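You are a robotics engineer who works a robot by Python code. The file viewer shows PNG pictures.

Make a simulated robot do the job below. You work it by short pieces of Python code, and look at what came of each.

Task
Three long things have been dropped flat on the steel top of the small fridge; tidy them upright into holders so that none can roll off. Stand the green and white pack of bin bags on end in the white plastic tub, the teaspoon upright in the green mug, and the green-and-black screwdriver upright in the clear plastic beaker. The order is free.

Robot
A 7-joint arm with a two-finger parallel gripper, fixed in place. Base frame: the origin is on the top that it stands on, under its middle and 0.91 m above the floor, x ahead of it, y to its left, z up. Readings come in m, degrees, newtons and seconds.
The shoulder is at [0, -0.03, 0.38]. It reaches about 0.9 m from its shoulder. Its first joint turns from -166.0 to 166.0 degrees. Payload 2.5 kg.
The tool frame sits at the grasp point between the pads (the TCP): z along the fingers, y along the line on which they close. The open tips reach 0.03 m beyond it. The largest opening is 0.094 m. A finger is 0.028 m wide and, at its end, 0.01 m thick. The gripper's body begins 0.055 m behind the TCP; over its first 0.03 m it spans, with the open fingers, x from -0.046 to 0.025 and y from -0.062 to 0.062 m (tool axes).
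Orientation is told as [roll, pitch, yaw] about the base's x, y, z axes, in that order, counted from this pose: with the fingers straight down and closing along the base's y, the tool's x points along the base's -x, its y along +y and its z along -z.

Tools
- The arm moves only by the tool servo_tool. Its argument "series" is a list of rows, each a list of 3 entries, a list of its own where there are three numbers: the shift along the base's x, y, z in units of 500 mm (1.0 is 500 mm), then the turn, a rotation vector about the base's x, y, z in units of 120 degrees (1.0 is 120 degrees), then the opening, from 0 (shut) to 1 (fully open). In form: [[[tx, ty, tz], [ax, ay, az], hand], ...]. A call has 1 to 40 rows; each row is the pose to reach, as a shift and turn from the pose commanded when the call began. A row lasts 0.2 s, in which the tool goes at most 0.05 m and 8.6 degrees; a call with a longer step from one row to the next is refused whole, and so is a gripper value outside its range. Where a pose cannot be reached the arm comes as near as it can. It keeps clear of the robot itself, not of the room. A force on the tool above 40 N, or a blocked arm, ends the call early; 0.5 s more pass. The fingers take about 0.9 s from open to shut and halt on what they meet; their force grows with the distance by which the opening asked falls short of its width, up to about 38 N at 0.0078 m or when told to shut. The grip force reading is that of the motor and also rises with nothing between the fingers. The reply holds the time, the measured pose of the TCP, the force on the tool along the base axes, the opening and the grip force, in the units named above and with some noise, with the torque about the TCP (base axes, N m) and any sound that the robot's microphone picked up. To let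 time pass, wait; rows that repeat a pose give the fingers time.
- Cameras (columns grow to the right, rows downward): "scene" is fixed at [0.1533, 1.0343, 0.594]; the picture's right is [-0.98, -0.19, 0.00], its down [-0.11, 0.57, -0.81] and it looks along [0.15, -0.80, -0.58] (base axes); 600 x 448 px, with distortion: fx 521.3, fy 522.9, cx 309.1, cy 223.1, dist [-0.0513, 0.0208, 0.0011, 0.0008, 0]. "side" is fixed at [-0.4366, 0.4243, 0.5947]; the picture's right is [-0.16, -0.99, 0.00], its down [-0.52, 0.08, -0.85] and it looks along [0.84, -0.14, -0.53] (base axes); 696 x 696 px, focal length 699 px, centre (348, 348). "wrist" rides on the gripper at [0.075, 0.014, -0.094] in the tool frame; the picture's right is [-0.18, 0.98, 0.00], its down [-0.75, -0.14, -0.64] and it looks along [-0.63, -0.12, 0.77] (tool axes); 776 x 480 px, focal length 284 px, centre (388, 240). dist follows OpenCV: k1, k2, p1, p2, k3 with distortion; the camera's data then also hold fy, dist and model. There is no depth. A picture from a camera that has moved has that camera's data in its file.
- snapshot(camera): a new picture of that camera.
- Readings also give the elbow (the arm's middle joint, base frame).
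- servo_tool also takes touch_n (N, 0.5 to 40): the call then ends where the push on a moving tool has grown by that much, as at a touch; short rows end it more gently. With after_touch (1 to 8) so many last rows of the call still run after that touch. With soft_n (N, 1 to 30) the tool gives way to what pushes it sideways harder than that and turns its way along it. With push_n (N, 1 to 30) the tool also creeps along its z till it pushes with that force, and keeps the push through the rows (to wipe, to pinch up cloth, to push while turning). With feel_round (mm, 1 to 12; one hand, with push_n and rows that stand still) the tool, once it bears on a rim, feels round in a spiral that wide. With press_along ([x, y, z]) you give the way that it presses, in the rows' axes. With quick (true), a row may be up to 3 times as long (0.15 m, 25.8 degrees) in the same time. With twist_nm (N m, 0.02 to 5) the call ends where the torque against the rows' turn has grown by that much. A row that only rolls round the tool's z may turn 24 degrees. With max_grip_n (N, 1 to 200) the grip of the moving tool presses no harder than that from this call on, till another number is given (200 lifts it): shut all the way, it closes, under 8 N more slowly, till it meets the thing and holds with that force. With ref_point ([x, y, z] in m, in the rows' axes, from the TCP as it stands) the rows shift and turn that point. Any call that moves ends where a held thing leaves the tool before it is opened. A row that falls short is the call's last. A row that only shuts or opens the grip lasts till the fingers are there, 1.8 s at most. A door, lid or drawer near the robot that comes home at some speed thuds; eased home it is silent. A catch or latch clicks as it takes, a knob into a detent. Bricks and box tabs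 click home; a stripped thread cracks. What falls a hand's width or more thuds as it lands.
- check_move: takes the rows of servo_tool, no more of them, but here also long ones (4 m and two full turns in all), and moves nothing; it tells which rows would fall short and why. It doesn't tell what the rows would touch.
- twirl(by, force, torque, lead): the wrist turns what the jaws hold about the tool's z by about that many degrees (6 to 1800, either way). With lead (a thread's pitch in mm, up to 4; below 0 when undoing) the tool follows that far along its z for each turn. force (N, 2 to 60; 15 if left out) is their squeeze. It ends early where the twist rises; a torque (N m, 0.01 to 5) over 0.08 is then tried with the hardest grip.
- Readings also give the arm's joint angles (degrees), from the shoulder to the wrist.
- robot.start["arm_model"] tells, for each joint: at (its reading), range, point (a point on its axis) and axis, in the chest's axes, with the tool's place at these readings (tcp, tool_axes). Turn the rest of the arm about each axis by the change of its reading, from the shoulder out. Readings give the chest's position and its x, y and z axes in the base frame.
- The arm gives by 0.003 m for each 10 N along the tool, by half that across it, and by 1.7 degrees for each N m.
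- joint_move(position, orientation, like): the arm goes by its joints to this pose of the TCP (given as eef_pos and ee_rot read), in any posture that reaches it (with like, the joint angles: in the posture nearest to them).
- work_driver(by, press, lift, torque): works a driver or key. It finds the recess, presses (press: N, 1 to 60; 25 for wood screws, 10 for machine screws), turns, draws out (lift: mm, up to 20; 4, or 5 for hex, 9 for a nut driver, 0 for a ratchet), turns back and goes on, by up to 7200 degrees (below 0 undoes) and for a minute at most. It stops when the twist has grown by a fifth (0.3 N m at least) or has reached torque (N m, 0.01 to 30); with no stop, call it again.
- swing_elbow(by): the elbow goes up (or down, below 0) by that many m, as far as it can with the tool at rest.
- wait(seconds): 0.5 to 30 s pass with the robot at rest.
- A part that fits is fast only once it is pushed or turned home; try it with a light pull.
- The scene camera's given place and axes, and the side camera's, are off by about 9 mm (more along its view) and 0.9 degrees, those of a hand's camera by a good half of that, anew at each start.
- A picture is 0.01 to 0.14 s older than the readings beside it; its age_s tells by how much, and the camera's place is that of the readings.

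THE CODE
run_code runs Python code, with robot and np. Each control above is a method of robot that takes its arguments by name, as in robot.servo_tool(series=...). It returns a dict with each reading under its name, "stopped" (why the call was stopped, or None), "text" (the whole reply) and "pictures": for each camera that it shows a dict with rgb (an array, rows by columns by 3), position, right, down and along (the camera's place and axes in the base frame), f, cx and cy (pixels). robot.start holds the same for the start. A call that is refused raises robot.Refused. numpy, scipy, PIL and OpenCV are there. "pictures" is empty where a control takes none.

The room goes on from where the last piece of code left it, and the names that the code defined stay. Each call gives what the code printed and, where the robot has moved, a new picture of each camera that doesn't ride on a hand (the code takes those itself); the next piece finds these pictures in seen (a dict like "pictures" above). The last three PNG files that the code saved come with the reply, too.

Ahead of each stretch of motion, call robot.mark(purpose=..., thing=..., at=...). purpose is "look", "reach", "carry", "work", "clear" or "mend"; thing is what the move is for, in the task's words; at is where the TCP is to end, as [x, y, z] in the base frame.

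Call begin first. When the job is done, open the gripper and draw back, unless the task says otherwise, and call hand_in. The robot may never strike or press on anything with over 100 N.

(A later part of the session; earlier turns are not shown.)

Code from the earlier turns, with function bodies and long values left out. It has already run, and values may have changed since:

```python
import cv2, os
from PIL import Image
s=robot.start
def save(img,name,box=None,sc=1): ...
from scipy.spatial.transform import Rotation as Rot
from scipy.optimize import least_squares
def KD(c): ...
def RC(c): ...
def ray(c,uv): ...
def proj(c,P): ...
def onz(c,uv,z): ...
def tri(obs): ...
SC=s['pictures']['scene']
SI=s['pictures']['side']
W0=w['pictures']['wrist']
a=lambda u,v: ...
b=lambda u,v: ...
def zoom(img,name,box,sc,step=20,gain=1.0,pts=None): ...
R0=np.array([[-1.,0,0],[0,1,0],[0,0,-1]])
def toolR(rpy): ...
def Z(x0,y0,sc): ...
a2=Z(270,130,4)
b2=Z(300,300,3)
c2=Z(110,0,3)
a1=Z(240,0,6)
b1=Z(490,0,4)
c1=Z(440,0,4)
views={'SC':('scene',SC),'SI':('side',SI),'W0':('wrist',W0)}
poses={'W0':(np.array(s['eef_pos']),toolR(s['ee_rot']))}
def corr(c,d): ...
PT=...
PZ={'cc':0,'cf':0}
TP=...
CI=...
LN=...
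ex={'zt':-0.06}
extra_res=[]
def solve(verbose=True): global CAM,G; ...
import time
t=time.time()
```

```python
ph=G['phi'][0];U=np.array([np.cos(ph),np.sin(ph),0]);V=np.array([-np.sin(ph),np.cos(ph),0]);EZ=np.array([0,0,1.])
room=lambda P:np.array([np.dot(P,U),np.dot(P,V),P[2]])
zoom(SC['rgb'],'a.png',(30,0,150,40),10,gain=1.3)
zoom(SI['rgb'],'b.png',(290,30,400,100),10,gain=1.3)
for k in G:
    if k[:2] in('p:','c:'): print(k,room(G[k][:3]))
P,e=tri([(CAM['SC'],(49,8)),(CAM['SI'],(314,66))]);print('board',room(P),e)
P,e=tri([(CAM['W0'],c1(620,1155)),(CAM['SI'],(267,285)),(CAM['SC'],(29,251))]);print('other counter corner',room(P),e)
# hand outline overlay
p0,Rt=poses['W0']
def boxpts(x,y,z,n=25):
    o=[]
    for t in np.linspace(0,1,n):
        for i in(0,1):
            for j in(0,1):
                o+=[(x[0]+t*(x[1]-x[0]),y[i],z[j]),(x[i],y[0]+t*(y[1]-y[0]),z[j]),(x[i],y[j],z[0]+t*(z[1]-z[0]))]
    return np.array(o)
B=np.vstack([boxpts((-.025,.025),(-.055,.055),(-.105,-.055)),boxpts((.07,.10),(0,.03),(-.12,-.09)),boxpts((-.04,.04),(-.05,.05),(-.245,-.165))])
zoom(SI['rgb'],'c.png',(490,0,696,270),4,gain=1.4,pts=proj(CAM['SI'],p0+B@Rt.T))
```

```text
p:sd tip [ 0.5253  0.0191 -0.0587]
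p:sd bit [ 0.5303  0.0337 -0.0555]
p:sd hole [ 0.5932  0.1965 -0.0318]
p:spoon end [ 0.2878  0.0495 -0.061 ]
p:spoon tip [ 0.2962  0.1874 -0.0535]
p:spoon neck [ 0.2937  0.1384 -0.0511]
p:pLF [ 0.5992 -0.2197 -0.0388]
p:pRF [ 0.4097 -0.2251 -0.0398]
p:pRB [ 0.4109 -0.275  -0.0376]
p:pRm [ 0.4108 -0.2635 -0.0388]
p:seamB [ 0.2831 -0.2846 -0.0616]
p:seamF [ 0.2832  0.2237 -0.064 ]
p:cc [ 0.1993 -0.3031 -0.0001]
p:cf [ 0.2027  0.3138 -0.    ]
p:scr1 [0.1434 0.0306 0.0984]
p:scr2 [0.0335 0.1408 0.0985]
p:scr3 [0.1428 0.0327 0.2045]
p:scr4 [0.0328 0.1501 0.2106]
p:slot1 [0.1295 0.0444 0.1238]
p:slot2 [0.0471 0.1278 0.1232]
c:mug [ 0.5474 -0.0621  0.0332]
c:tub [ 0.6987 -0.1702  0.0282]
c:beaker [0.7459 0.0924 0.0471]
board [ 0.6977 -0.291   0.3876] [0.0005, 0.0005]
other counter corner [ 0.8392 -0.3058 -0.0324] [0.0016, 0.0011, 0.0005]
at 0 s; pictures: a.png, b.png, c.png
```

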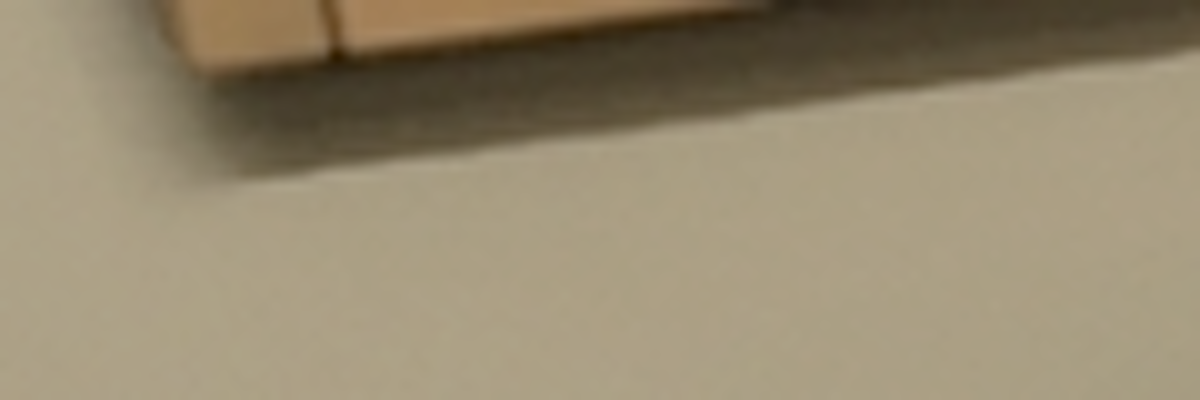

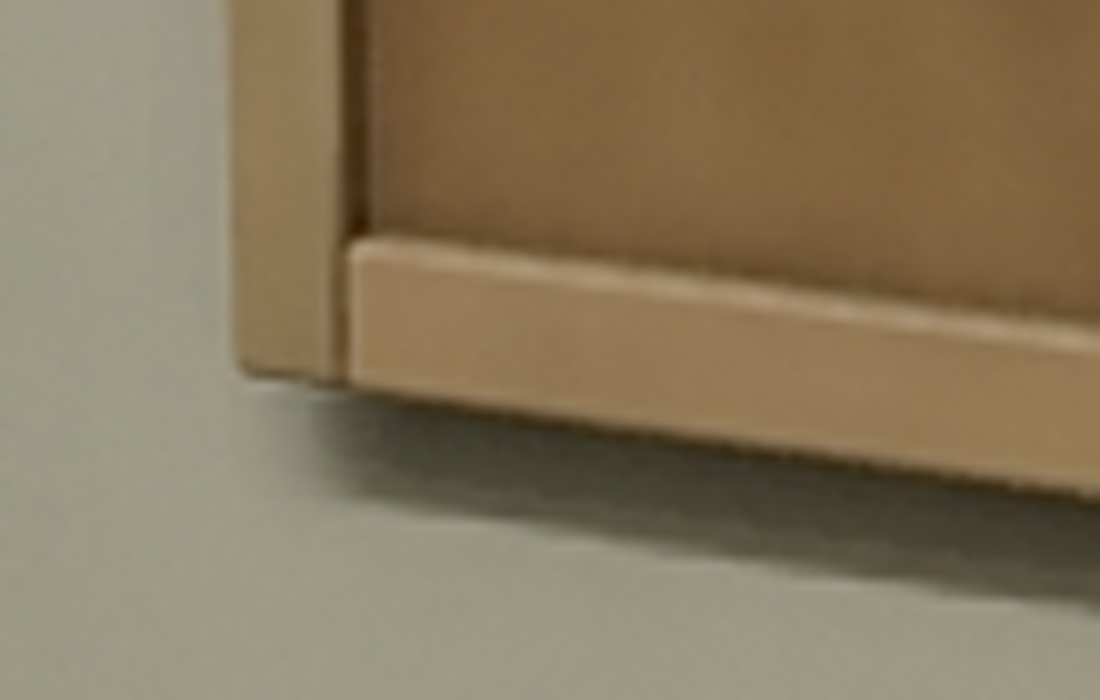

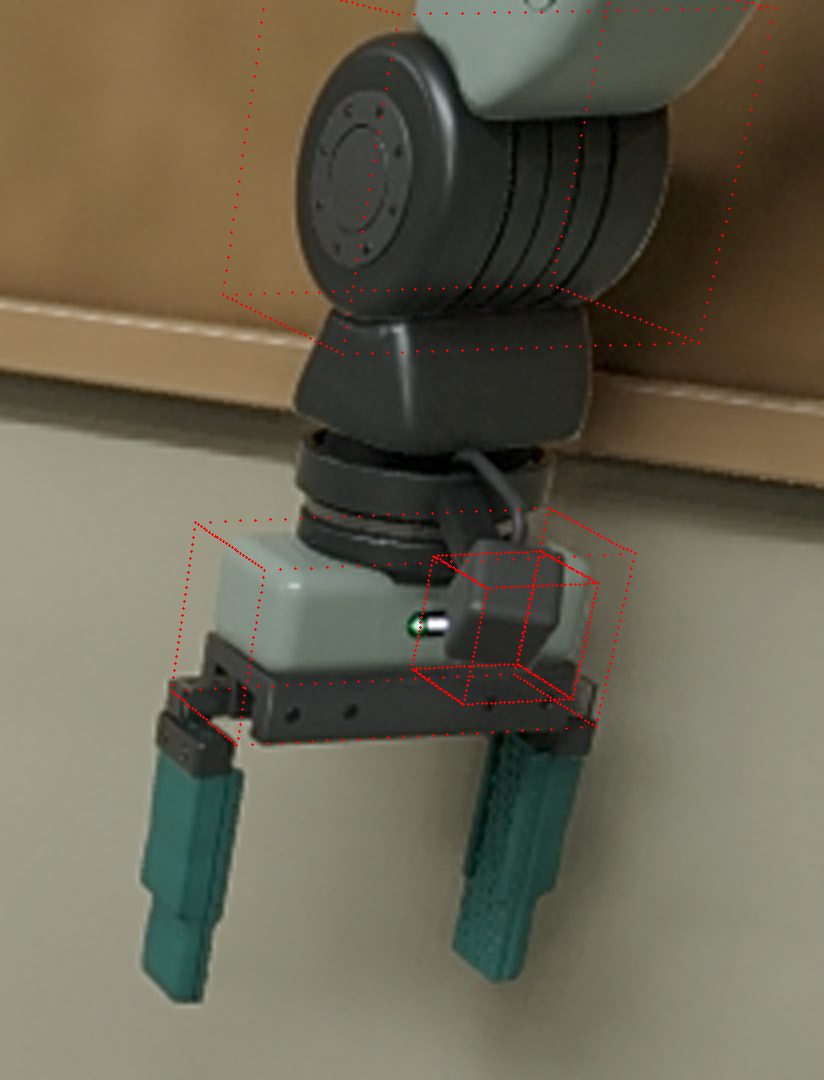

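```python
AM=s['arm_model'];CH=np.array([0,0,.38]);Q0=np.array(AM['at']);QR=np.array(AM['range'])
AP=np.array(AM['point'])+CH;AX=np.array(AM['axis']);AX/=np.linalg.norm(AX,axis=1)[:,None]
def fk(q):
    R=np.eye(3);t=np.zeros(3);P=[];A=[]
    for i in range(7):
        P.append(R@AP[i]+t);A.append(R@AX[i])
        Ri=Rot.from_rotvec(AX[i]*np.radians(q[i]-Q0[i])).as_matrix()
        t=R@(AP[i]-Ri@AP[i])+t;R=R@Ri
    return R@(np.array(AM['tcp'])+CH)+t,R@R0,np.array(P),np.array(A)
def ik(p,R,q):
    q=np.array(q,float)
    for _ in range(60):
        pp,RR,P,A=fk(q);e=np.r_[p-pp,Rot.from_matrix(R@RR.T).as_rotvec()]
        J=np.vstack([np.cross(A,pp-P).T,A.T]);Ji=J.T@np.linalg.inv(J@J.T+1e-4*np.eye(6))
        n=np.zeros(7);n[2]=-np.radians(q[2])*.1
        dq=Ji@e+(np.eye(7)-Ji@J)@n*(_<20);q=np.clip(q+np.degrees(dq)*min(1,.3/(np.abs(dq).max()+1e-9)),QR[:,0],QR[:,1])
        if _>20 and np.linalg.norm(e)<1e-4:break
    return q,np.linalg.norm(e)
def rv(ax,deg): ax=np.array(ax,float);return Rot.from_rotvec(ax/np.linalg.norm(ax)*np.radians(deg)).as_matrix()
def hd(az): return np.array([np.cos(np.radians(az)),np.sin(np.radians(az)),0])
def frame(x,z):
    z=np.array(z,float)/np.linalg.norm(z);x=np.array(x,float)-z*np.dot(x,z);x/=np.linalg.norm(x);return np.c_[x,np.cross(z,x),z]
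def pickR(az,alpha,cam):  # az: where the end that goes down points; cam=+1: camera on that side
    a_=hd(az);al=np.radians(alpha);return frame(cam*a_,-EZ*np.cos(al)+a_*np.sin(al))
def placeR(h,below,cam):  # below: degrees of the fingers under the horizontal
    t=np.radians(below);return frame(-cam*EZ,hd(h)*np.cos(t)-EZ*np.sin(t))
ZT=-0.062;VW=-0.305
HOLD={k:G['c:'+k].copy() for k in('mug','tub','beaker')}
def handpts(op):
    w=op*.094/2
    return {'finger':np.vstack([boxpts((-.014,.014),(w,w+.011),(0,.03),6),boxpts((-.014,.014),(-w-.011,-w),(0,.03),6),boxpts((-.014,.014),(w,w+.016),(-.065,0),6),boxpts((-.014,.014),(-w-.016,-w),(-.065,0),6)]),
     'body':np.vstack([boxpts((-.025,.025),(-.05,.05),(-.105,-.055),10),boxpts((-.046,-.02),(-.035,.035),(-.105,-.065),6),boxpts((-.035,.035),(-.035,.035),(-.17,-.105),6)]),
     'cam':boxpts((.066,.102),(-.004,.032),(-.125,-.082),5)}
def dist_env(P):
    d={'wall':(P@V-np.where(P[:,2]>.38,-.289,VW)).min(),'top':(P[:,2]-ZT).min(),'counter':np.hypot(np.maximum(P@U-.201,0),np.maximum(P[:,2],0)).min()}
    for k,q in HOLD.items():
        r=np.linalg.norm(P[:,:2]-q[:2],axis=1);zz=np.clip(P[:,2],ZT,q[2]);rr=q[4]+(q[3]-q[4])*(zz-ZT)/(q[2]-ZT)
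        d[k]=np.hypot(r-rr+.001,P[:,2]-zz).min()-.001
    return d
def clear(p,R,op,q=None,held=None):
    parts={k:p+v@R.T for k,v in handpts(op).items()};o={}
    if held is not None: parts['held']=p+held@R.T
    for k,P in parts.items():
        for e,d in dist_env(P).items(): o[k+'-'+e]=d
    if q is not None:
        P=fk(q)[2];L=np.linspace(P[5],P[4],8);L=np.vstack([L,P[3]])
        for e,d in dist_env(L).items(): o['arm-'+e]=d-.055
    return o
def show(n,p,R,op,q,held=None):
    q,e=ik(p,R,q);c=clear(p,R,op,q,held)
    print(n,p.round(3),q.round(0),round(e,4),{k:round(float(v),3) for k,v in c.items() if v<.03});return q
pk_in=(G['p:pRF']+G['p:pRB'])/2
pk_dir=G['p:pLF']-G['p:pRF'];pk_dir[2]=0;pk_len=np.linalg.norm(pk_dir);pk_dir/=pk_len;pk_az=np.degrees(np.arctan2(pk_dir[1],pk_dir[0]));print(pk_len,pk_az)
for al in(0,10):
    R=rv(pk_dir,-5)@pickR(pk_az+180,al,1);gp=pk_in+pk_dir*.138
    q=show('pack pick',gp-R[:,2]*.016,R,.78,Q0)
    for h in(46,35):
        R=placeR(h,al+11,1);ax=EZ*np.cos(np.radians(11))+hd(h)*np.sin(np.radians(11))
        gp2=np.r_[HOLD['tub'][:2],ZT+.002]+hd(h)*.015+ax*.138
        show(' place',gp2-R[:,2]*.016,R,.78,q)
R=pickR(132,10,-1);q=show('spoon pick',np.array([.151,.256,ZT+.003])-R[:,2]*.03,R,.35,Q0)
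for h in(-48,-25,0):
    R=placeR(h,25,-1);ax=EZ*np.cos(np.radians(15))+hd(h)*np.sin(np.radians(15))
    show(' place',np.r_[HOLD['mug'][:2],ZT+.006]+hd(h)*.008+ax*.118-R[:,2]*.028,R,.3,q)
R=pickR(-65,0,1);q=show('sd pick',np.array([.283,.54,ZT+.034]),R,.6,[-60,50,0,70,0,60,-50])
for h in(54,65,80):
    R=placeR(h,17,1);ax=EZ*np.cos(np.radians(17))+hd(h)*np.sin(np.radians(17))
    show(' place',np.r_[HOLD['beaker'][:2],ZT+.003]+ax*.165-R[:,2]*.018,R,.6,q)
```

```text
0.18954634062548872 47.457640631629275
pack pick [ 0.558  0.223 -0.023] [-23.  80.   5.  59. -16.  39. -11.] 0.0 {'finger-wall': 0.007, 'finger-top': 0.005, 'body-wall': 0.015, 'arm-wall': 0.023}
 place [0.627 0.401 0.079] [-24.  85.  12.  65. -25. -47.   1.] 0.0 {'cam-tub': 0.008}
 place [0.63  0.397 0.079] [-33.  84.   1.  66.  -2. -49.  -1.] 0.0 {'cam-tub': 0.008}
pack pick [ 0.559  0.225 -0.023] [-26.  88.   4.  41. -15.  59. -12.] 0.0 {'finger-wall': 0.008, 'finger-top': 0.003, 'body-wall': 0.015, 'arm-wall': 0.024}
 place [0.627 0.401 0.081] [-23.  81.  14.  67. -25. -34.   0.] 0.0 {'finger-tub': 0.028, 'cam-tub': 0.021}
 place [0.631 0.398 0.081] [-34.  80.  -1.  68.  -2. -37.   2.] 0.0 {'finger-tub': 0.028, 'cam-mug': 0.023, 'cam-tub': 0.021}
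spoon pick [ 0.154  0.252 -0.029] [-53.  66.   2. 127. -28. -17. -51.] 0.0 {'finger-top': 0.001}
 place [0.435 0.339 0.07 ] [-68.  84. -18.  60. -44.  72. -43.] 0.0 {'finger-mug': 0.01}
 place [0.438 0.344 0.07 ] [-81.  82. -34.  82. -49.  41. -38.] 0.0 {'finger-mug': 0.01}
 place [0.439 0.349 0.07 ] [-102.  101.  -64.   98.  -16.   -3.  -59.] 0.0 {'finger-mug': 0.01}
sd pick [ 0.283  0.54  -0.028] [-63.  87.   0.  44.  -1.  49. -51.] 0.0 {'finger-top': 0.004}
 place [0.472 0.624 0.104] [-45.  86.  20.  55.  -1. -31. -20.] 0.0 {'cam-beaker': 0.024}
 place [0.467 0.627 0.104] [-34.  91.  43.  53. -28. -22. -25.] 0.0 {'cam-beaker': 0.024}
 place [0.459 0.63  0.104] [ -26.  106.   79.   44.   10.    7. -106.] 0.0 {'cam-beaker': 0.024}
at 0 s; pictures: none, as the robot has not moved
```

```python
from scipy.interpolate import PchipInterpolator
from scipy.ndimage import gaussian_filter1d
ST={'p':np.array(s['eef_pos']),'R':toolR(s['ee_rot']),'h':1.0,'q':np.array(s['joint angles'])}
def plan(wps,vp=.04,va=7.,sm=1.0,ease=2.0):
    """rows along a rounded path through the way points (p,R,hand)"""
    W=[(ST['p'],ST['R'],ST['h'])]+list(wps);ps=[];qs=[];hs=[];N=20
    for (p1,R1,h1),(p2,R2,h2) in zip(W[:-1],W[1:]):
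        d=Rot.from_matrix(R2@R1.T).as_rotvec()
        n=max(2,int(N*max(np.linalg.norm(p2-p1)/vp,np.degrees(np.linalg.norm(d))/va)))
        for t in np.arange(n)/n:
            ps.append(p1+(p2-p1)*t);qs.append((Rot.from_rotvec(d*t)*Rot.from_matrix(R1)).as_quat());hs.append(h1+(h2-h1)*t)
    ps.append(W[-1][0]);qs.append(Rot.from_matrix(W[-1][1]).as_quat());hs.append(W[-1][2]);qs=np.array(qs)
    for i in range(1,len(qs)):
        if qs[i]@qs[i-1]<0: qs[i]*=-1
    X=np.c_[np.array(ps),qs,hs];m=min(int(4*sm*N),len(X)-1)
    if sm>0:
        Xp=np.vstack([2*X[0]-X[m:0:-1],X,2*X[-1]-X[-2:-m-2:-1]]);X=gaussian_filter1d(Xp,min(sm*N,m/4),axis=0)[m:-m]
    L=(len(X)-1)/N;n=max(2,int(np.ceil(L+ease)));t=(np.arange(n)+.5);v=np.minimum(1,np.minimum(t,n-t)/max(ease,1e-6));u=np.cumsum(v)/v.sum()*(len(X)-1)
    Y=np.array([np.interp(u,np.arange(len(X)),X[:,j]) for j in range(8)]).T
    out=[(y[:3],Rot.from_quat(y[3:7]).as_matrix(),float(np.clip(y[7],0,1))) for y in Y];out[-1]=W[-1]
    return out
def rows(path):
    return [[list(map(float,(p-ST['p'])/.5)),list(map(float,np.degrees(Rot.from_matrix(R@ST['R'].T).as_rotvec())/120)),float(h)] for p,R,h in path]
def vet(path,held=None,lim=.025):
    q=ST['q'];worst={};qs=[]
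    for i,(p,R,h) in enumerate(path):
        q,e=ik(p,R,q);qs.append(q)
        if e>1e-3: print('ik',i,e)
        for k,v in clear(p,R,h,q,held).items():
            if v<worst.get(k,(lim,))[0]: worst[k]=(round(float(v),3),i)
    print(len(path),'rows; near:',worst,'q end',q.round(0))
    print(robot.check_move(series=rows(path))['text'])
def go(path,**kw):
    r=robot.servo_tool(series=rows(path),**kw);ST['q']=np.array(r['joint angles']);ST['r']=r
    pm,Rm=np.array(r['eef_pos']),toolR(r['ee_rot'])
    ST['p'],ST['R'],ST['h']=path[-1]
    print(r['text']);print('off',(pm-ST['p']).round(4),np.degrees(Rot.from_matrix(Rm@ST['R'].T).as_rotvec()).round(2),'stopped:',r['stopped'])
    if r['stopped']: ST['p'],ST['R']=pm,Rm
    return r
def snap(tag):
    r=ST['r'];poses[tag]=(np.array(r['eef_pos']),toolR(r['ee_rot']));o={}
    for k,pre in(('wrist','W'),('scene','SC'),('side','SI')):
        c=robot.snapshot(camera=k)['pictures'][k];PIC[pre+tag]=c;o[pre]=corr(c,G[k]);CC[pre+tag]=o[pre]
    return o
PIC={};CC={}
Rp=rv(pk_dir,-5)@pickR(pk_az+180,8,1);gp=pk_in+pk_dir*.135
Pp=gp-Rp[:,2]*.017
pre=Pp-Rp[:,2]*.085
mid=(ST['p']+pre)/2+V*.015+EZ*.02
Rm=Rot.from_rotvec(Rot.from_matrix(Rp@ST['R'].T).as_rotvec()*.6).as_matrix()@ST['R']
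path=plan([(mid,Rm,.85),(pre,Rp,.76)],sm=1.5)
vet(path)
robot.mark(purpose='reach',thing='pack of bin bags',at=list(map(float,Pp)))
r=go(path);o=snap('1')
save(o['W']['rgb'],'a.png',sc=1.7)
```

```text
12 rows; near: {'body-wall': (0.021, 0), 'arm-wall': (0.016, 0), 'finger-wall': (0.016, 11)} q end [-28.  75.   0.  53.  -9.  58. -14.]
every row is in reach
time_s: 3.2
eef_pos: [0.5586, 0.2341, 0.0619]
ee_rot: [-5.3, 8.0, 46.8]
contact_force: [-0.6, 0.2, -0.5]
torque: [0.01, 0.02, 0.01]
gripper_width: 0.0721
grasp_force: 0.1
joint angles: [-24.7, 75.2, 7.4, 53.8, -17.6, 58.1, -10.0]
elbow: [0.3271, 0.1278, 0.4387]
joints allow a turn about the tool's z of: [210.0, -180.0]
chest position: [-0.0001, 0.0, 0.3799]
chest axes: [[1.0, 0.0, 0.0], [0.0, 1.0, 0.0], [0.0, 0.0, 1.0]]
off [-0.0011 -0.0017 -0.0001] [-0.19 -0.16  0.08] stopped: None
at 3 s; pictures: scene, side, a.png
```

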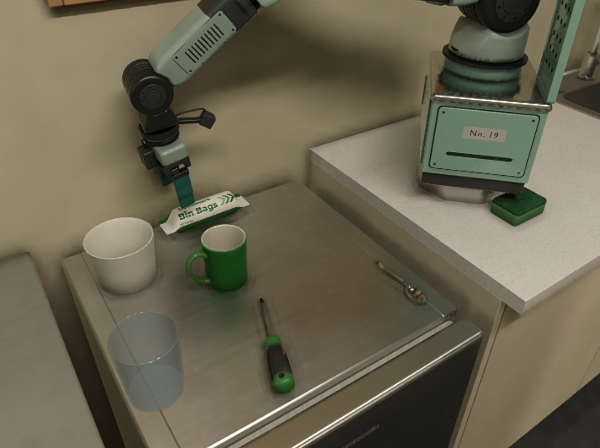

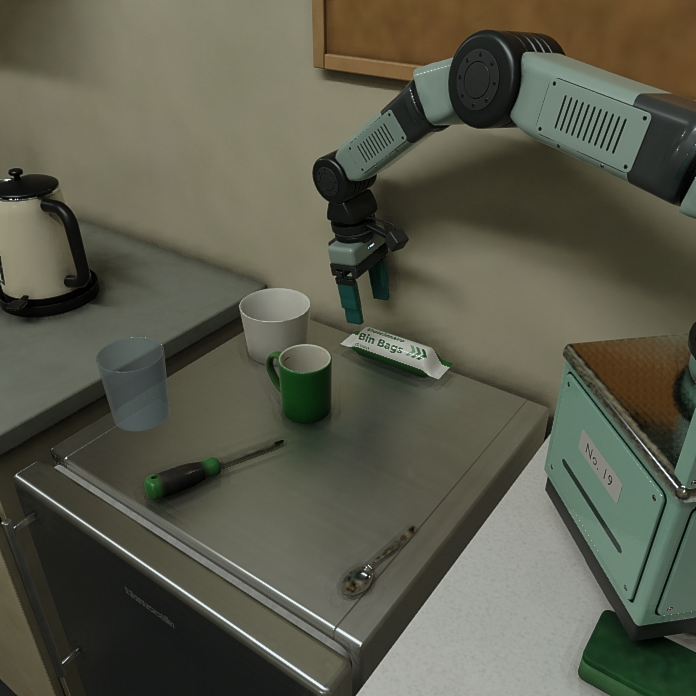

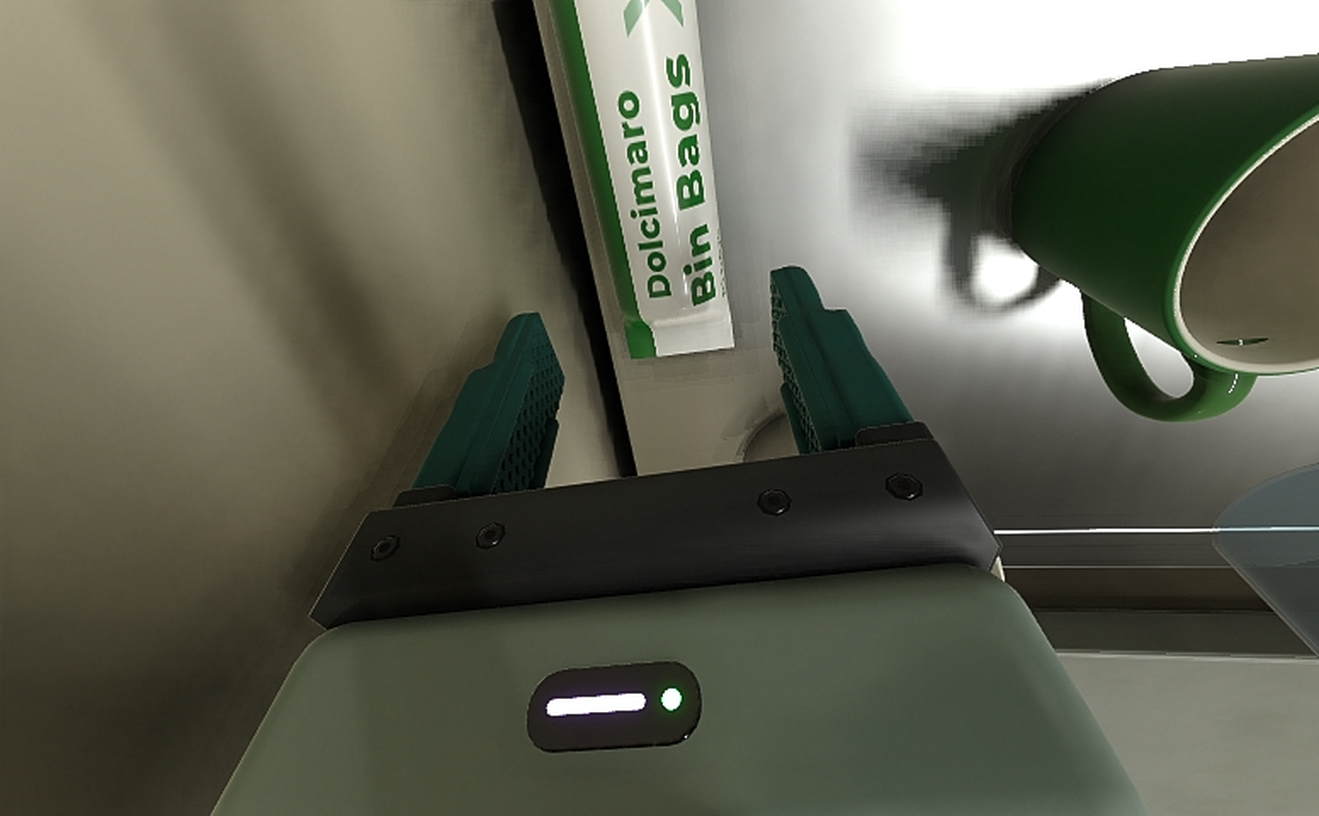

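```python
def toolcorners(tag,w):
    p,R=poses[tag];return np.array([p+R@np.array([sx*.0137,sy*(w/2+d),.03]) for sx in(1,-1) for sy in(1,-1) for d in(0,.01)])
def circ(q,z=None,r=None,n=80):
    t=np.linspace(0,2*np.pi,n);r=q[3] if r is None else r;return np.c_[q[0]+r*np.cos(t),q[1]+r*np.sin(t),np.full(n,q[2] if z is None else z)]
M=np.vstack([toolcorners('1',.0721),[G['p:'+k] for k in('pLF','pRF','pRB')],circ(G['c:mug']),circ(G['c:tub']),circ(G['c:beaker']),circ(G['c:mug'],G['zt'][0]+.002,G['c:mug'][4])])
zoom(PIC['W1']['rgb'],'a.png',(280,0,776,330),3,gain=1.2,pts=proj(CC['W1'],M))
zoom(PIC['SI1']['rgb'],'b.png',(310,210,470,390),6,gain=1.3,pts=proj(CC['SI1'],M))
zoom(PIC['SC1']['rgb'],'c.png',(125,95,265,245),7,gain=1.3,pts=proj(CC['SC1'],M))
print(proj(CC['W1'],M[:9]))
```

```text
[[452.9894 157.4574]
 [473.4002 154.0184]
 [315.6674 180.5943]
 [297.8845 183.5905]
 [454.6805 202.8009]
 [472.8291 200.097 ]
 [331.6618 221.1295]
 [315.6134 223.5206]
 [430.5641 205.2367]]
at 3 s; pictures: a.png, b.png, c.png
```

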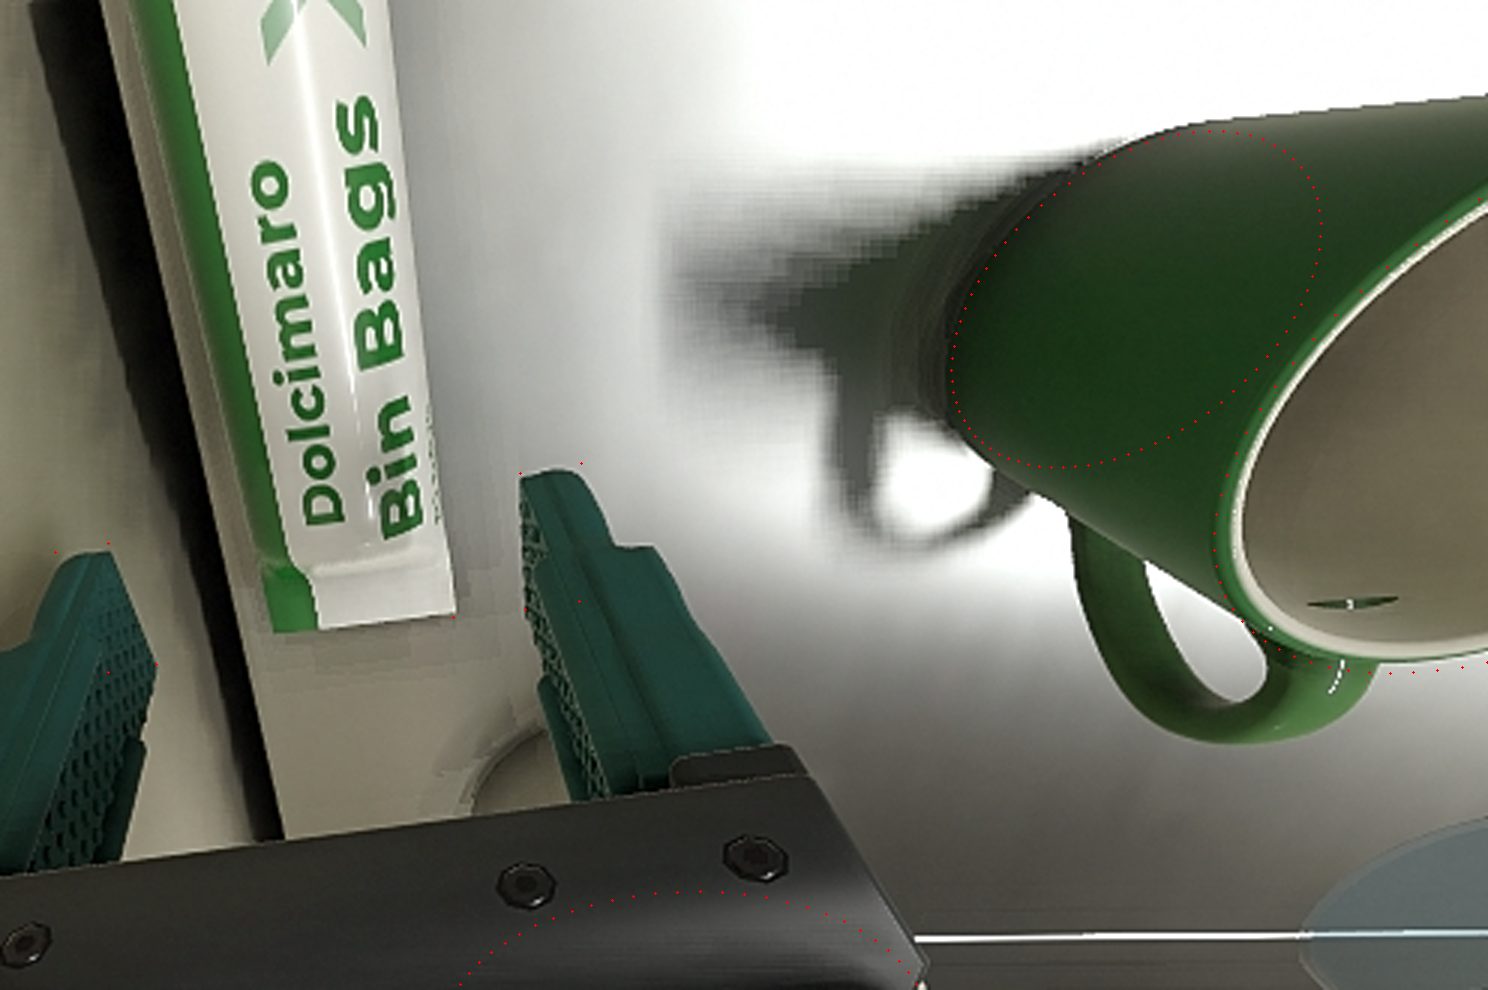

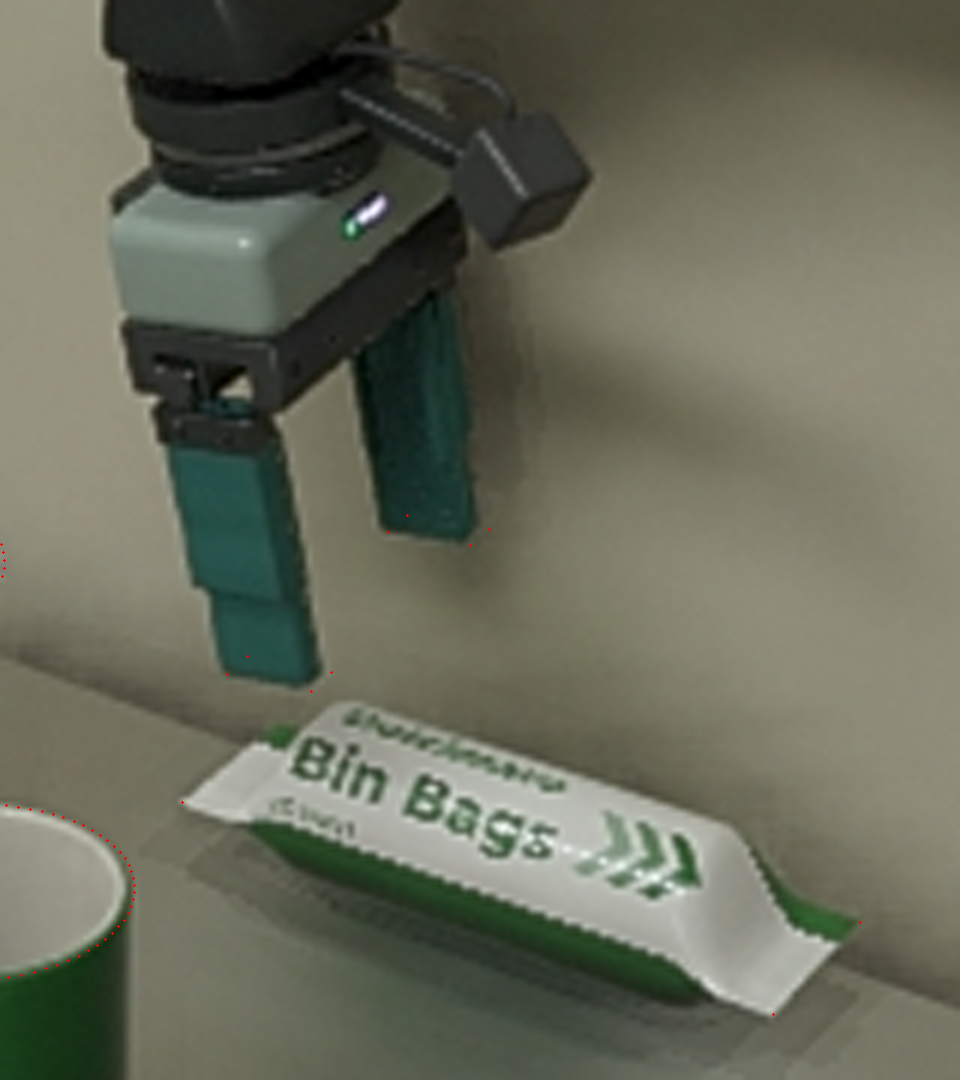

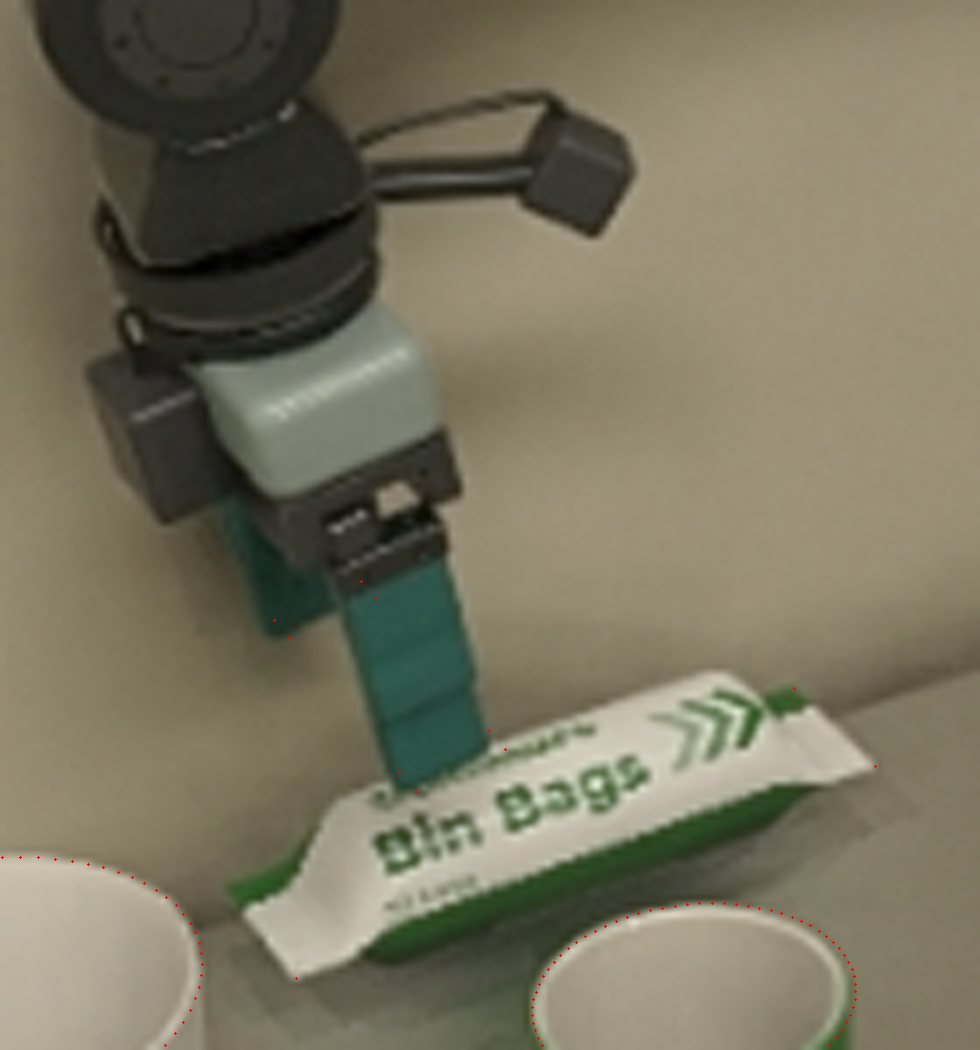

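```python
views['W1']=('wrist',PIC['W1']);wa=Z(280,0,3);sb=Z(310,210,6);sa=Z(125,95,7)
PT['pLF'].append(('W1',wa(456,612),.7))
PT['pLB']=[('W1',wa(273,632),.7),('SC',sa(226,888),.8)]
PT['pLm']=[('W1',wa(319,628),.7),('SC',sa(244,912),.8),('SI',sb(252,743),1)]
CI['mug'].append(('W1',[wa(1213,530),wa(1250,410),wa(1340,295),wa(1450,208),wa(1260,635),wa(1400,662),wa(1480,655)]))
CI['mugb'].append(('W1',[wa(946,370),wa(962,440),wa(1110,153),wa(1180,127)]))
LN['fback'][1].append(('W1',[wa(102,0),wa(283,835)]))
LN['seamL'][1].append(('W1',[wa(920,939),wa(1480,932)]))
TP+=[('SI','1',(-1,.046,.03),sb(221,676),1),('SI','1',(1,.036,.03),sb(323,671),1.2),('SI','1',(-1,-.036,.03),sb(382,530),1),('SI','1',(1,-.036,.03),sb(465,541),1),
     ('SC','1',(-1,.046,.03),sa(400,793),1),('SC','1',(1,.046,.03),sa(491,750),1),('SC','1',(-1,-.036,.03),sa(280,637),1)]
solve()
HOLD={k:G['c:'+k].copy() for k in('mug','tub','beaker')}
pk_in=(G['p:pRF']+G['p:pRB'])/2;pk_out=(G['p:pLF']+G['p:pLB'])/2
d=pk_out-pk_in;d[2]=0;pk_len=np.linalg.norm(d);pk_dir=d/pk_len;pk_az=np.degrees(np.arctan2(d[1],d[0]));print(pk_len,pk_az,pk_in,pk_out)
Rp=rv(pk_dir,-5)@pickR(pk_az+180,8,1);gp=pk_in+pk_dir*.135
Pp=gp-Rp[:,2]*.017;print(Pp,Pp-ST['p'])
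path=plan([(Pp,Rp,.76)],vp=.025);vet(path)
```

```text
res wrist [ 0.4  0.8 -2.6  3.1  0.7  1.4]
res mugW0 [-1.5  0.2  1.9  1.   0.7  0.4  0.3 -0. ]
res mugbW1 [ 0.4  2.3 -0.4 -0.2]
res csideSI [-0.7 -2.9]
res cbackSC [2.7 2.8]
res cbackW0 [7. 7.]
scene [ 0.0072  0.0061  0.0142  0.0004 -0.0037  0.0172] +- 0.0044
side [0.0064 0.0049 0.0042 0.0029 0.0058 0.007 ] +- 0.0042
wrist [ 0.0012  0.0023 -0.0116  0.0164  0.0036  0.0072] +- 0.0034
p:sd tip [ 0.351   0.3893 -0.0585] +- 0.0016
p:sd bit [ 0.3439  0.4029 -0.0552] +- 0.0022
p:sd hole [ 0.2714  0.5615 -0.032 ] +- 0.0018
p:spoon end [ 0.164   0.2404 -0.0607] +- 0.0026
p:spoon tip [ 0.0712  0.3425 -0.0533] +- 0.0036
p:spoon neck [ 0.1045  0.3066 -0.0508] +- 0.0026
p:pLF [ 0.5734  0.2762 -0.0384] +- 0.0014
p:pRF [ 0.4455  0.1364 -0.0393] +- 0.002
p:pRB [ 0.482   0.1025 -0.037 ] +- 0.002
p:pRm [ 0.4739  0.1104 -0.0382] +- 0.0017
p:seamB [ 0.4002  0.0041 -0.0609] +- 0.002
p:seamF [ 0.0361  0.3584 -0.0639] +- 0.0024
p:cc [ 0.3557 -0.0692  0.    ] +- 0.0013
p:cf [-0.0842  0.3634 -0.    ] +- 0.0029
p:scr1 [0.0772 0.1238 0.0988] +- 0.0018
p:scr2 [-0.0783  0.1218  0.0988] +- 0.0022
p:scr3 [0.0753 0.125  0.2048] +- 0.0021
p:scr4 [-0.0854  0.1279  0.2108] +- 0.0024
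p:slot1 [0.0576 0.1235 0.1241] +- 0.002
p:slot2 [-0.0595  0.1226  0.1236] +- 0.0023
p:pLB [ 0.6115  0.2411 -0.0374] +- 0.0021
p:pLm [ 0.602   0.2505 -0.038 ] +- 0.0018
c:mug [0.4253 0.3486 0.0328 0.0397 0.036 ] +- 0.0008
c:tub [0.6074 0.3817 0.028  0.0599 0.0501] +- 0.0013
c:beaker [0.4522 0.5985 0.0468 0.0473 0.0415] +- 0.0017
phi [0.7956] +- 0.0038
hw [0.0138] +- 0.0005
zt [-0.0629] +- 0.0011
l:cside [0.1999] +- 0.0011
l:cback [-0.2939] +- 0.0105
l:seam [0.2825] +- 0.001
l:seamL [0.7553] +- 0.0015
l:fback [-0.2858] +- 0.0023
0.189515453634291 47.244840806458654 [ 0.4638  0.1195 -0.0381] [ 0.5924  0.2586 -0.0379]
[ 0.556   0.2213 -0.0214] [-0.0037 -0.0145 -0.0833]
6 rows; near: {'finger-wall': (0.009, 5), 'body-wall': (0.015, 5), 'finger-top': (0.005, 5), 'arm-wall': (0.024, 5)} q end [-27.  85.   0.  48.  -9.  53. -14.]
every row is in reach
at 3 s; pictures: scene, side
```

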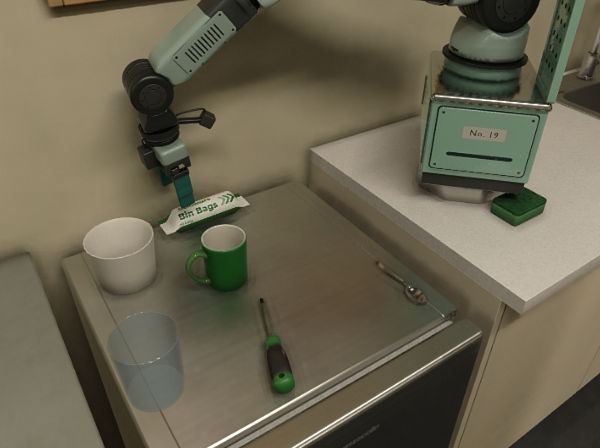

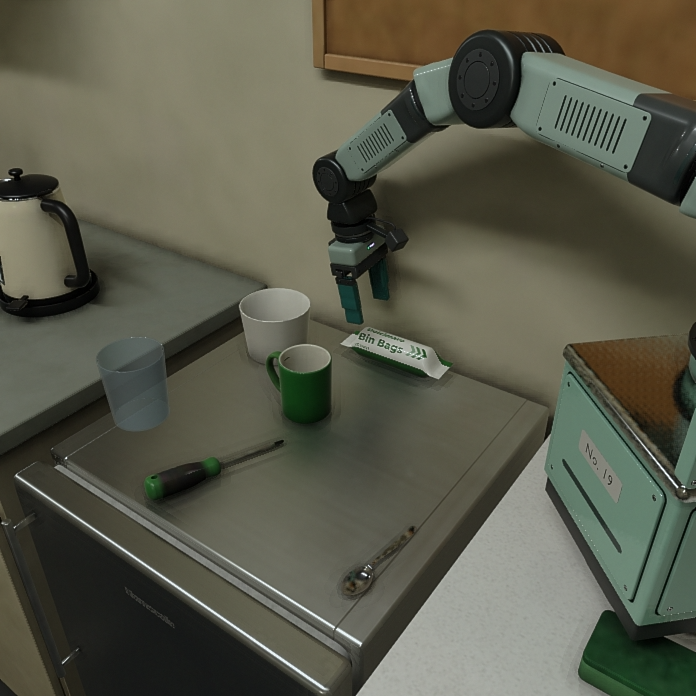

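```python
r=go(path+[(Pp,Rp,0.0)],max_grip_n=25);o=snap('2')
save(o['W']['rgb'],'a.png',sc=1.5)
zoom(PIC['SI2']['rgb'],'b.png',(310,240,470,400),5,gain=1.3)
```

```text
time_s: 6.1
eef_pos: [0.5554, 0.2196, -0.0192]
ee_rot: [-5.1, 8.0, 46.3]
contact_force: [-0.3, -0.6, 0.0]
torque: [0.01, -0.01, -0.03]
gripper_width: 0.0503
grasp_force: 21.7
joint angles: [-24.0, 84.8, 6.6, 48.8, -17.8, 53.4, -10.3]
elbow: [0.334, 0.1235, 0.3773]
joints allow a turn about the tool's z of: [210.0, -170.0]
chest position: [-0.0001, 0.0, 0.3799]
chest axes: [[1.0, 0.0, 0.0], [0.0, 1.0, 0.0], [0.0, 0.0, 1.0]]
off [-0.0006 -0.0017  0.0022] [-0.06 -0.02 -0.24] stopped: None
at 6 s; pictures: scene, side, a.png, b.png
```

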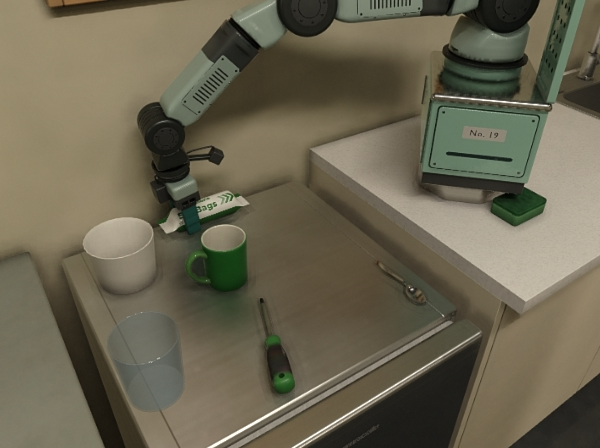

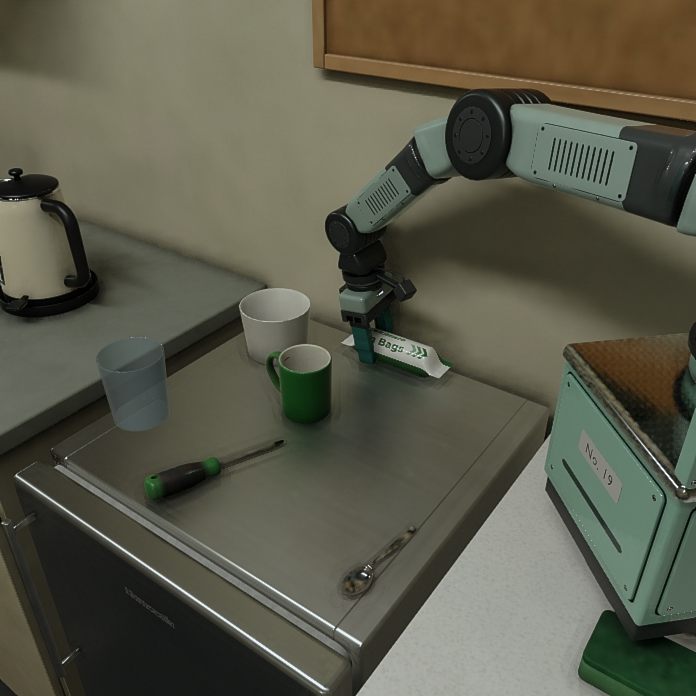

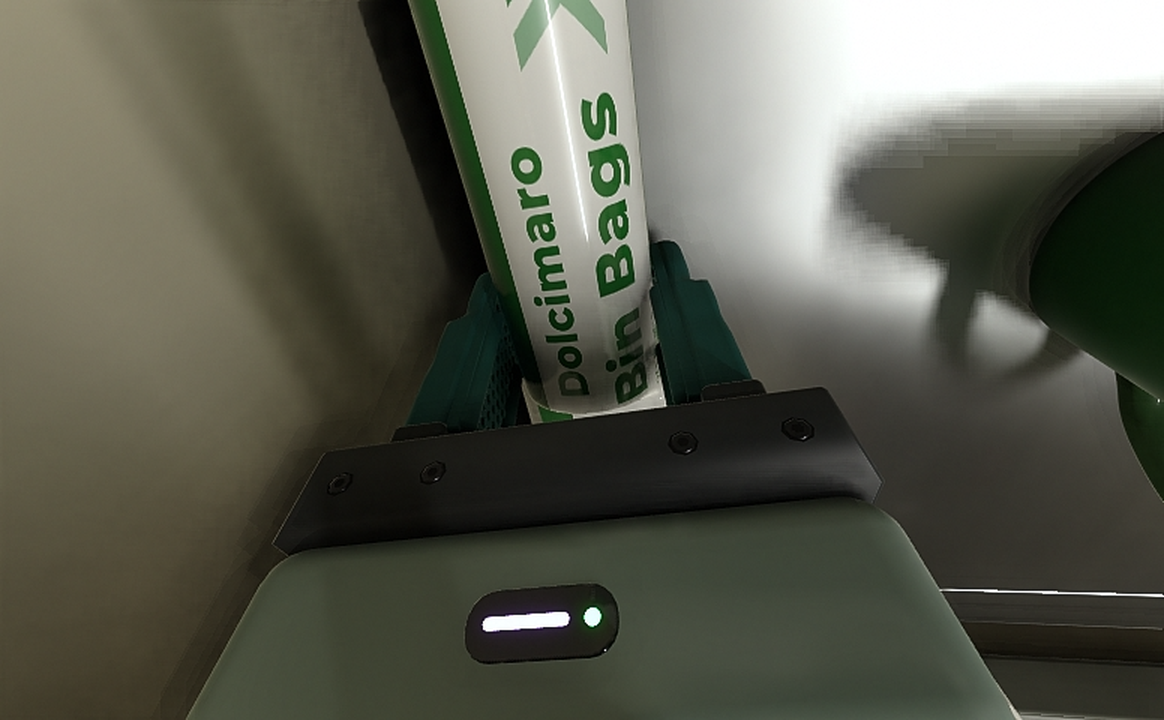

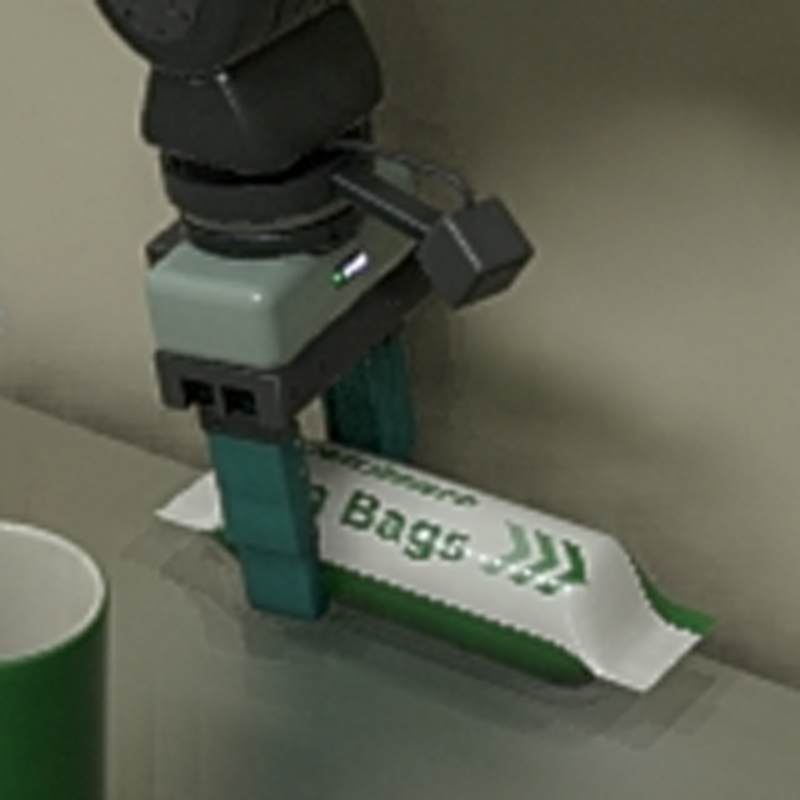

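```python
pm,Rm_=poses['2']
toT=lambda P:(np.array(P)-pm)@Rm_
foot=toT(pk_in);top=toT(pk_out);foot[1]=top[1]=0;axT=(top-foot)/np.linalg.norm(top-foot);print(foot,top,axT)
def rodpts(foot,axT,prof):
    y=np.array([0,1.,0]);n=np.cross(axT,y);t=np.linspace(0,2*np.pi,16,endpoint=False)
    return np.vstack([foot+axT*l+np.outer(np.cos(t),y)*ry+np.outer(np.sin(t),n)*rn for l,ry,rn in prof])
held=rodpts(foot,axT,[(0,.025,.001),(.015,.025,.002),(.025,.025,.015)]+[(l,.025,.024) for l in np.linspace(.035,.155,17)]+[(.175,.025,.002),(.19,.025,.001)])
def standpose(footT,axT,h,beta,Pf,cam=1):
    """tool pose with the held thing's foot at Pf and its top leaning by beta toward h"""
    ax=EZ*np.cos(np.radians(beta))+hd(h)*np.sin(np.radians(beta))
    A=frame(ax,np.cross(ax,np.cross(hd(h),ax)));A=np.c_[ax,np.cross(A[:,2],ax),A[:,2]]
    zt=np.array([0,0,1.])-axT*axT[2];zt/=np.linalg.norm(zt);Bm=np.c_[axT,np.cross(zt,axT),zt]
    R=A@Bm.T;return Pf-R@footT,R
def blend(R1,R2,t): return Rot.from_rotvec(Rot.from_matrix(R2@R1.T).as_rotvec()*t).as_matrix()@R1
tub=HOLD['tub'];H=40
Pa,Ra=standpose(foot,axT,H,2,np.r_[tub[:2],tub[2]+.022]+hd(H)*.010)
w1=(ST['p']+EZ*.06+V*.008,blend(ST['R'],Ra,.03),0)
w2=(np.array([.565,.29,.17]),blend(ST['R'],Ra,.55),0)
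path=plan([w1,w2,(Pa,Ra,0)],sm=1.3);print(Pa);vet(path,held)
for p,R,h in path: print((p+R@foot).round(3),round(min(v for k,v in clear(p,R,.53,None,held).items() if k.startswith('held') ),3))
```

```text
[0.1317 0.     0.0377] [-0.0559  0.      0.011 ] [-0.99    0.     -0.1413]
[0.6043 0.3791 0.1863]
16 rows; near: {'finger-top': (0.017, 0), 'body-wall': (0.017, 0), 'held-top': (0.005, 0), 'held-tub': (0.016, 12)} q end [-32.  66.   0.  87. -10. -53.   4.]
every row is in reach
[ 0.465  0.122 -0.034] 0.005
[ 0.464  0.127 -0.014] 0.026
[0.465 0.135 0.005] 0.037
[0.468 0.147 0.016] 0.041
[0.474 0.16  0.023] 0.052
[0.482 0.176 0.029] 0.057
[0.491 0.193 0.036] 0.063
[0.501 0.212 0.042] 0.068
[0.513 0.232 0.047] 0.074
[0.528 0.255 0.048] 0.06
[0.544 0.281 0.047] 0.043
[0.561 0.307 0.045] 0.028
[0.579 0.334 0.045] 0.016
[0.597 0.361 0.047] 0.026
[0.611 0.381 0.049] 0.037
[0.615 0.388 0.05 ] 0.038
at 6 s; pictures: scene, side
```

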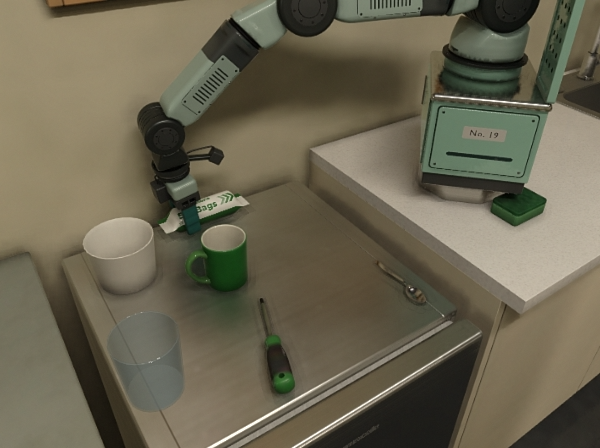

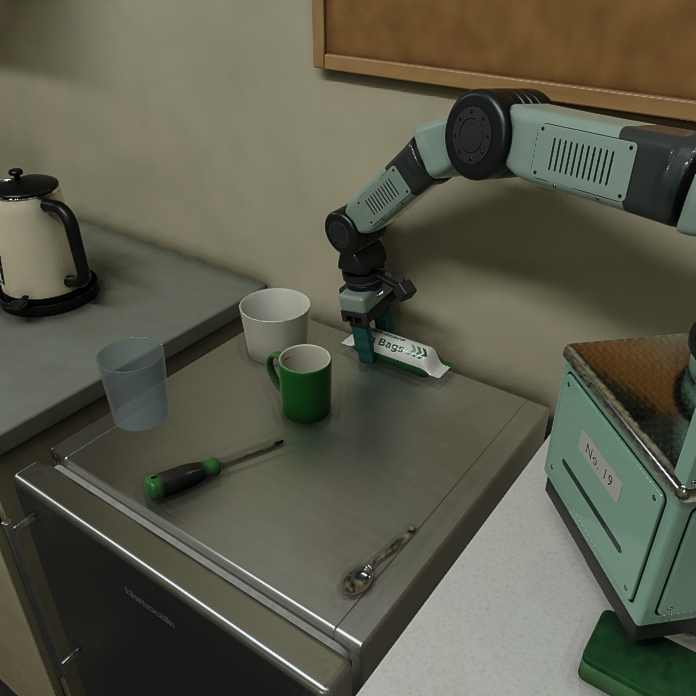

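```python
w2=(np.array([.565,.29,.185]),blend(ST['R'],Ra,.55),0)
path=plan([w1,w2,(Pa,Ra,0)],sm=1.3);vet(path,held)
robot.mark(purpose='carry',thing='pack of bin bags',at=list(map(float,standpose(foot,axT,H,10,np.r_[tub[:2],ZT+.002]+hd(H)*.013)[0])))
r=go(path);o=snap('3')
p,R=poses['3'];M=np.vstack([p+held@R.T,circ(G['c:tub'])])
save(o['W']['rgb'],'a.png',sc=1.3)
zoom(PIC['SI3']['rgb'],'b.png',(200,130,380,380),4,gain=1.3,pts=proj(CC['SI3'],M))
zoom(PIC['SC3']['rgb'],'c.png',(50,70,250,300),4,gain=1.3,pts=proj(CC['SC3'],M))
```

```text
16 rows; near: {'finger-top': (0.017, 0), 'body-wall': (0.017, 0), 'held-top': (0.005, 0), 'held-tub': (0.021, 12)} q end [-32.  66.   0.  87. -10. -53.   4.]
every row is in reach
time_s: 9.6
eef_pos: [0.6031, 0.3771, 0.1856]
ee_rot: [0.2, -79.6, 39.7]
contact_force: [-0.2, 0.3, -2.0]
torque: [0.03, 0.06, 0.03]
gripper_width: 0.0495
grasp_force: 20.4
joint angles: [-24.5, 66.4, 10.8, 87.4, -11.4, -51.6, -4.7]
elbow: [0.3151, 0.1239, 0.4944]
joints allow a turn about the tool's z of: [280.0, -270.0]
chest position: [-0.0001, 0.0, 0.3799]
chest axes: [[1.0, 0.0, -0.0001], [0.0, 1.0, 0.0], [0.0001, 0.0, 1.0]]
off [-0.0012 -0.002  -0.0007] [-0.15  0.24 -0.1 ] stopped: None
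at 10 s; pictures: scene, side, a.png, b.png, c.png
```

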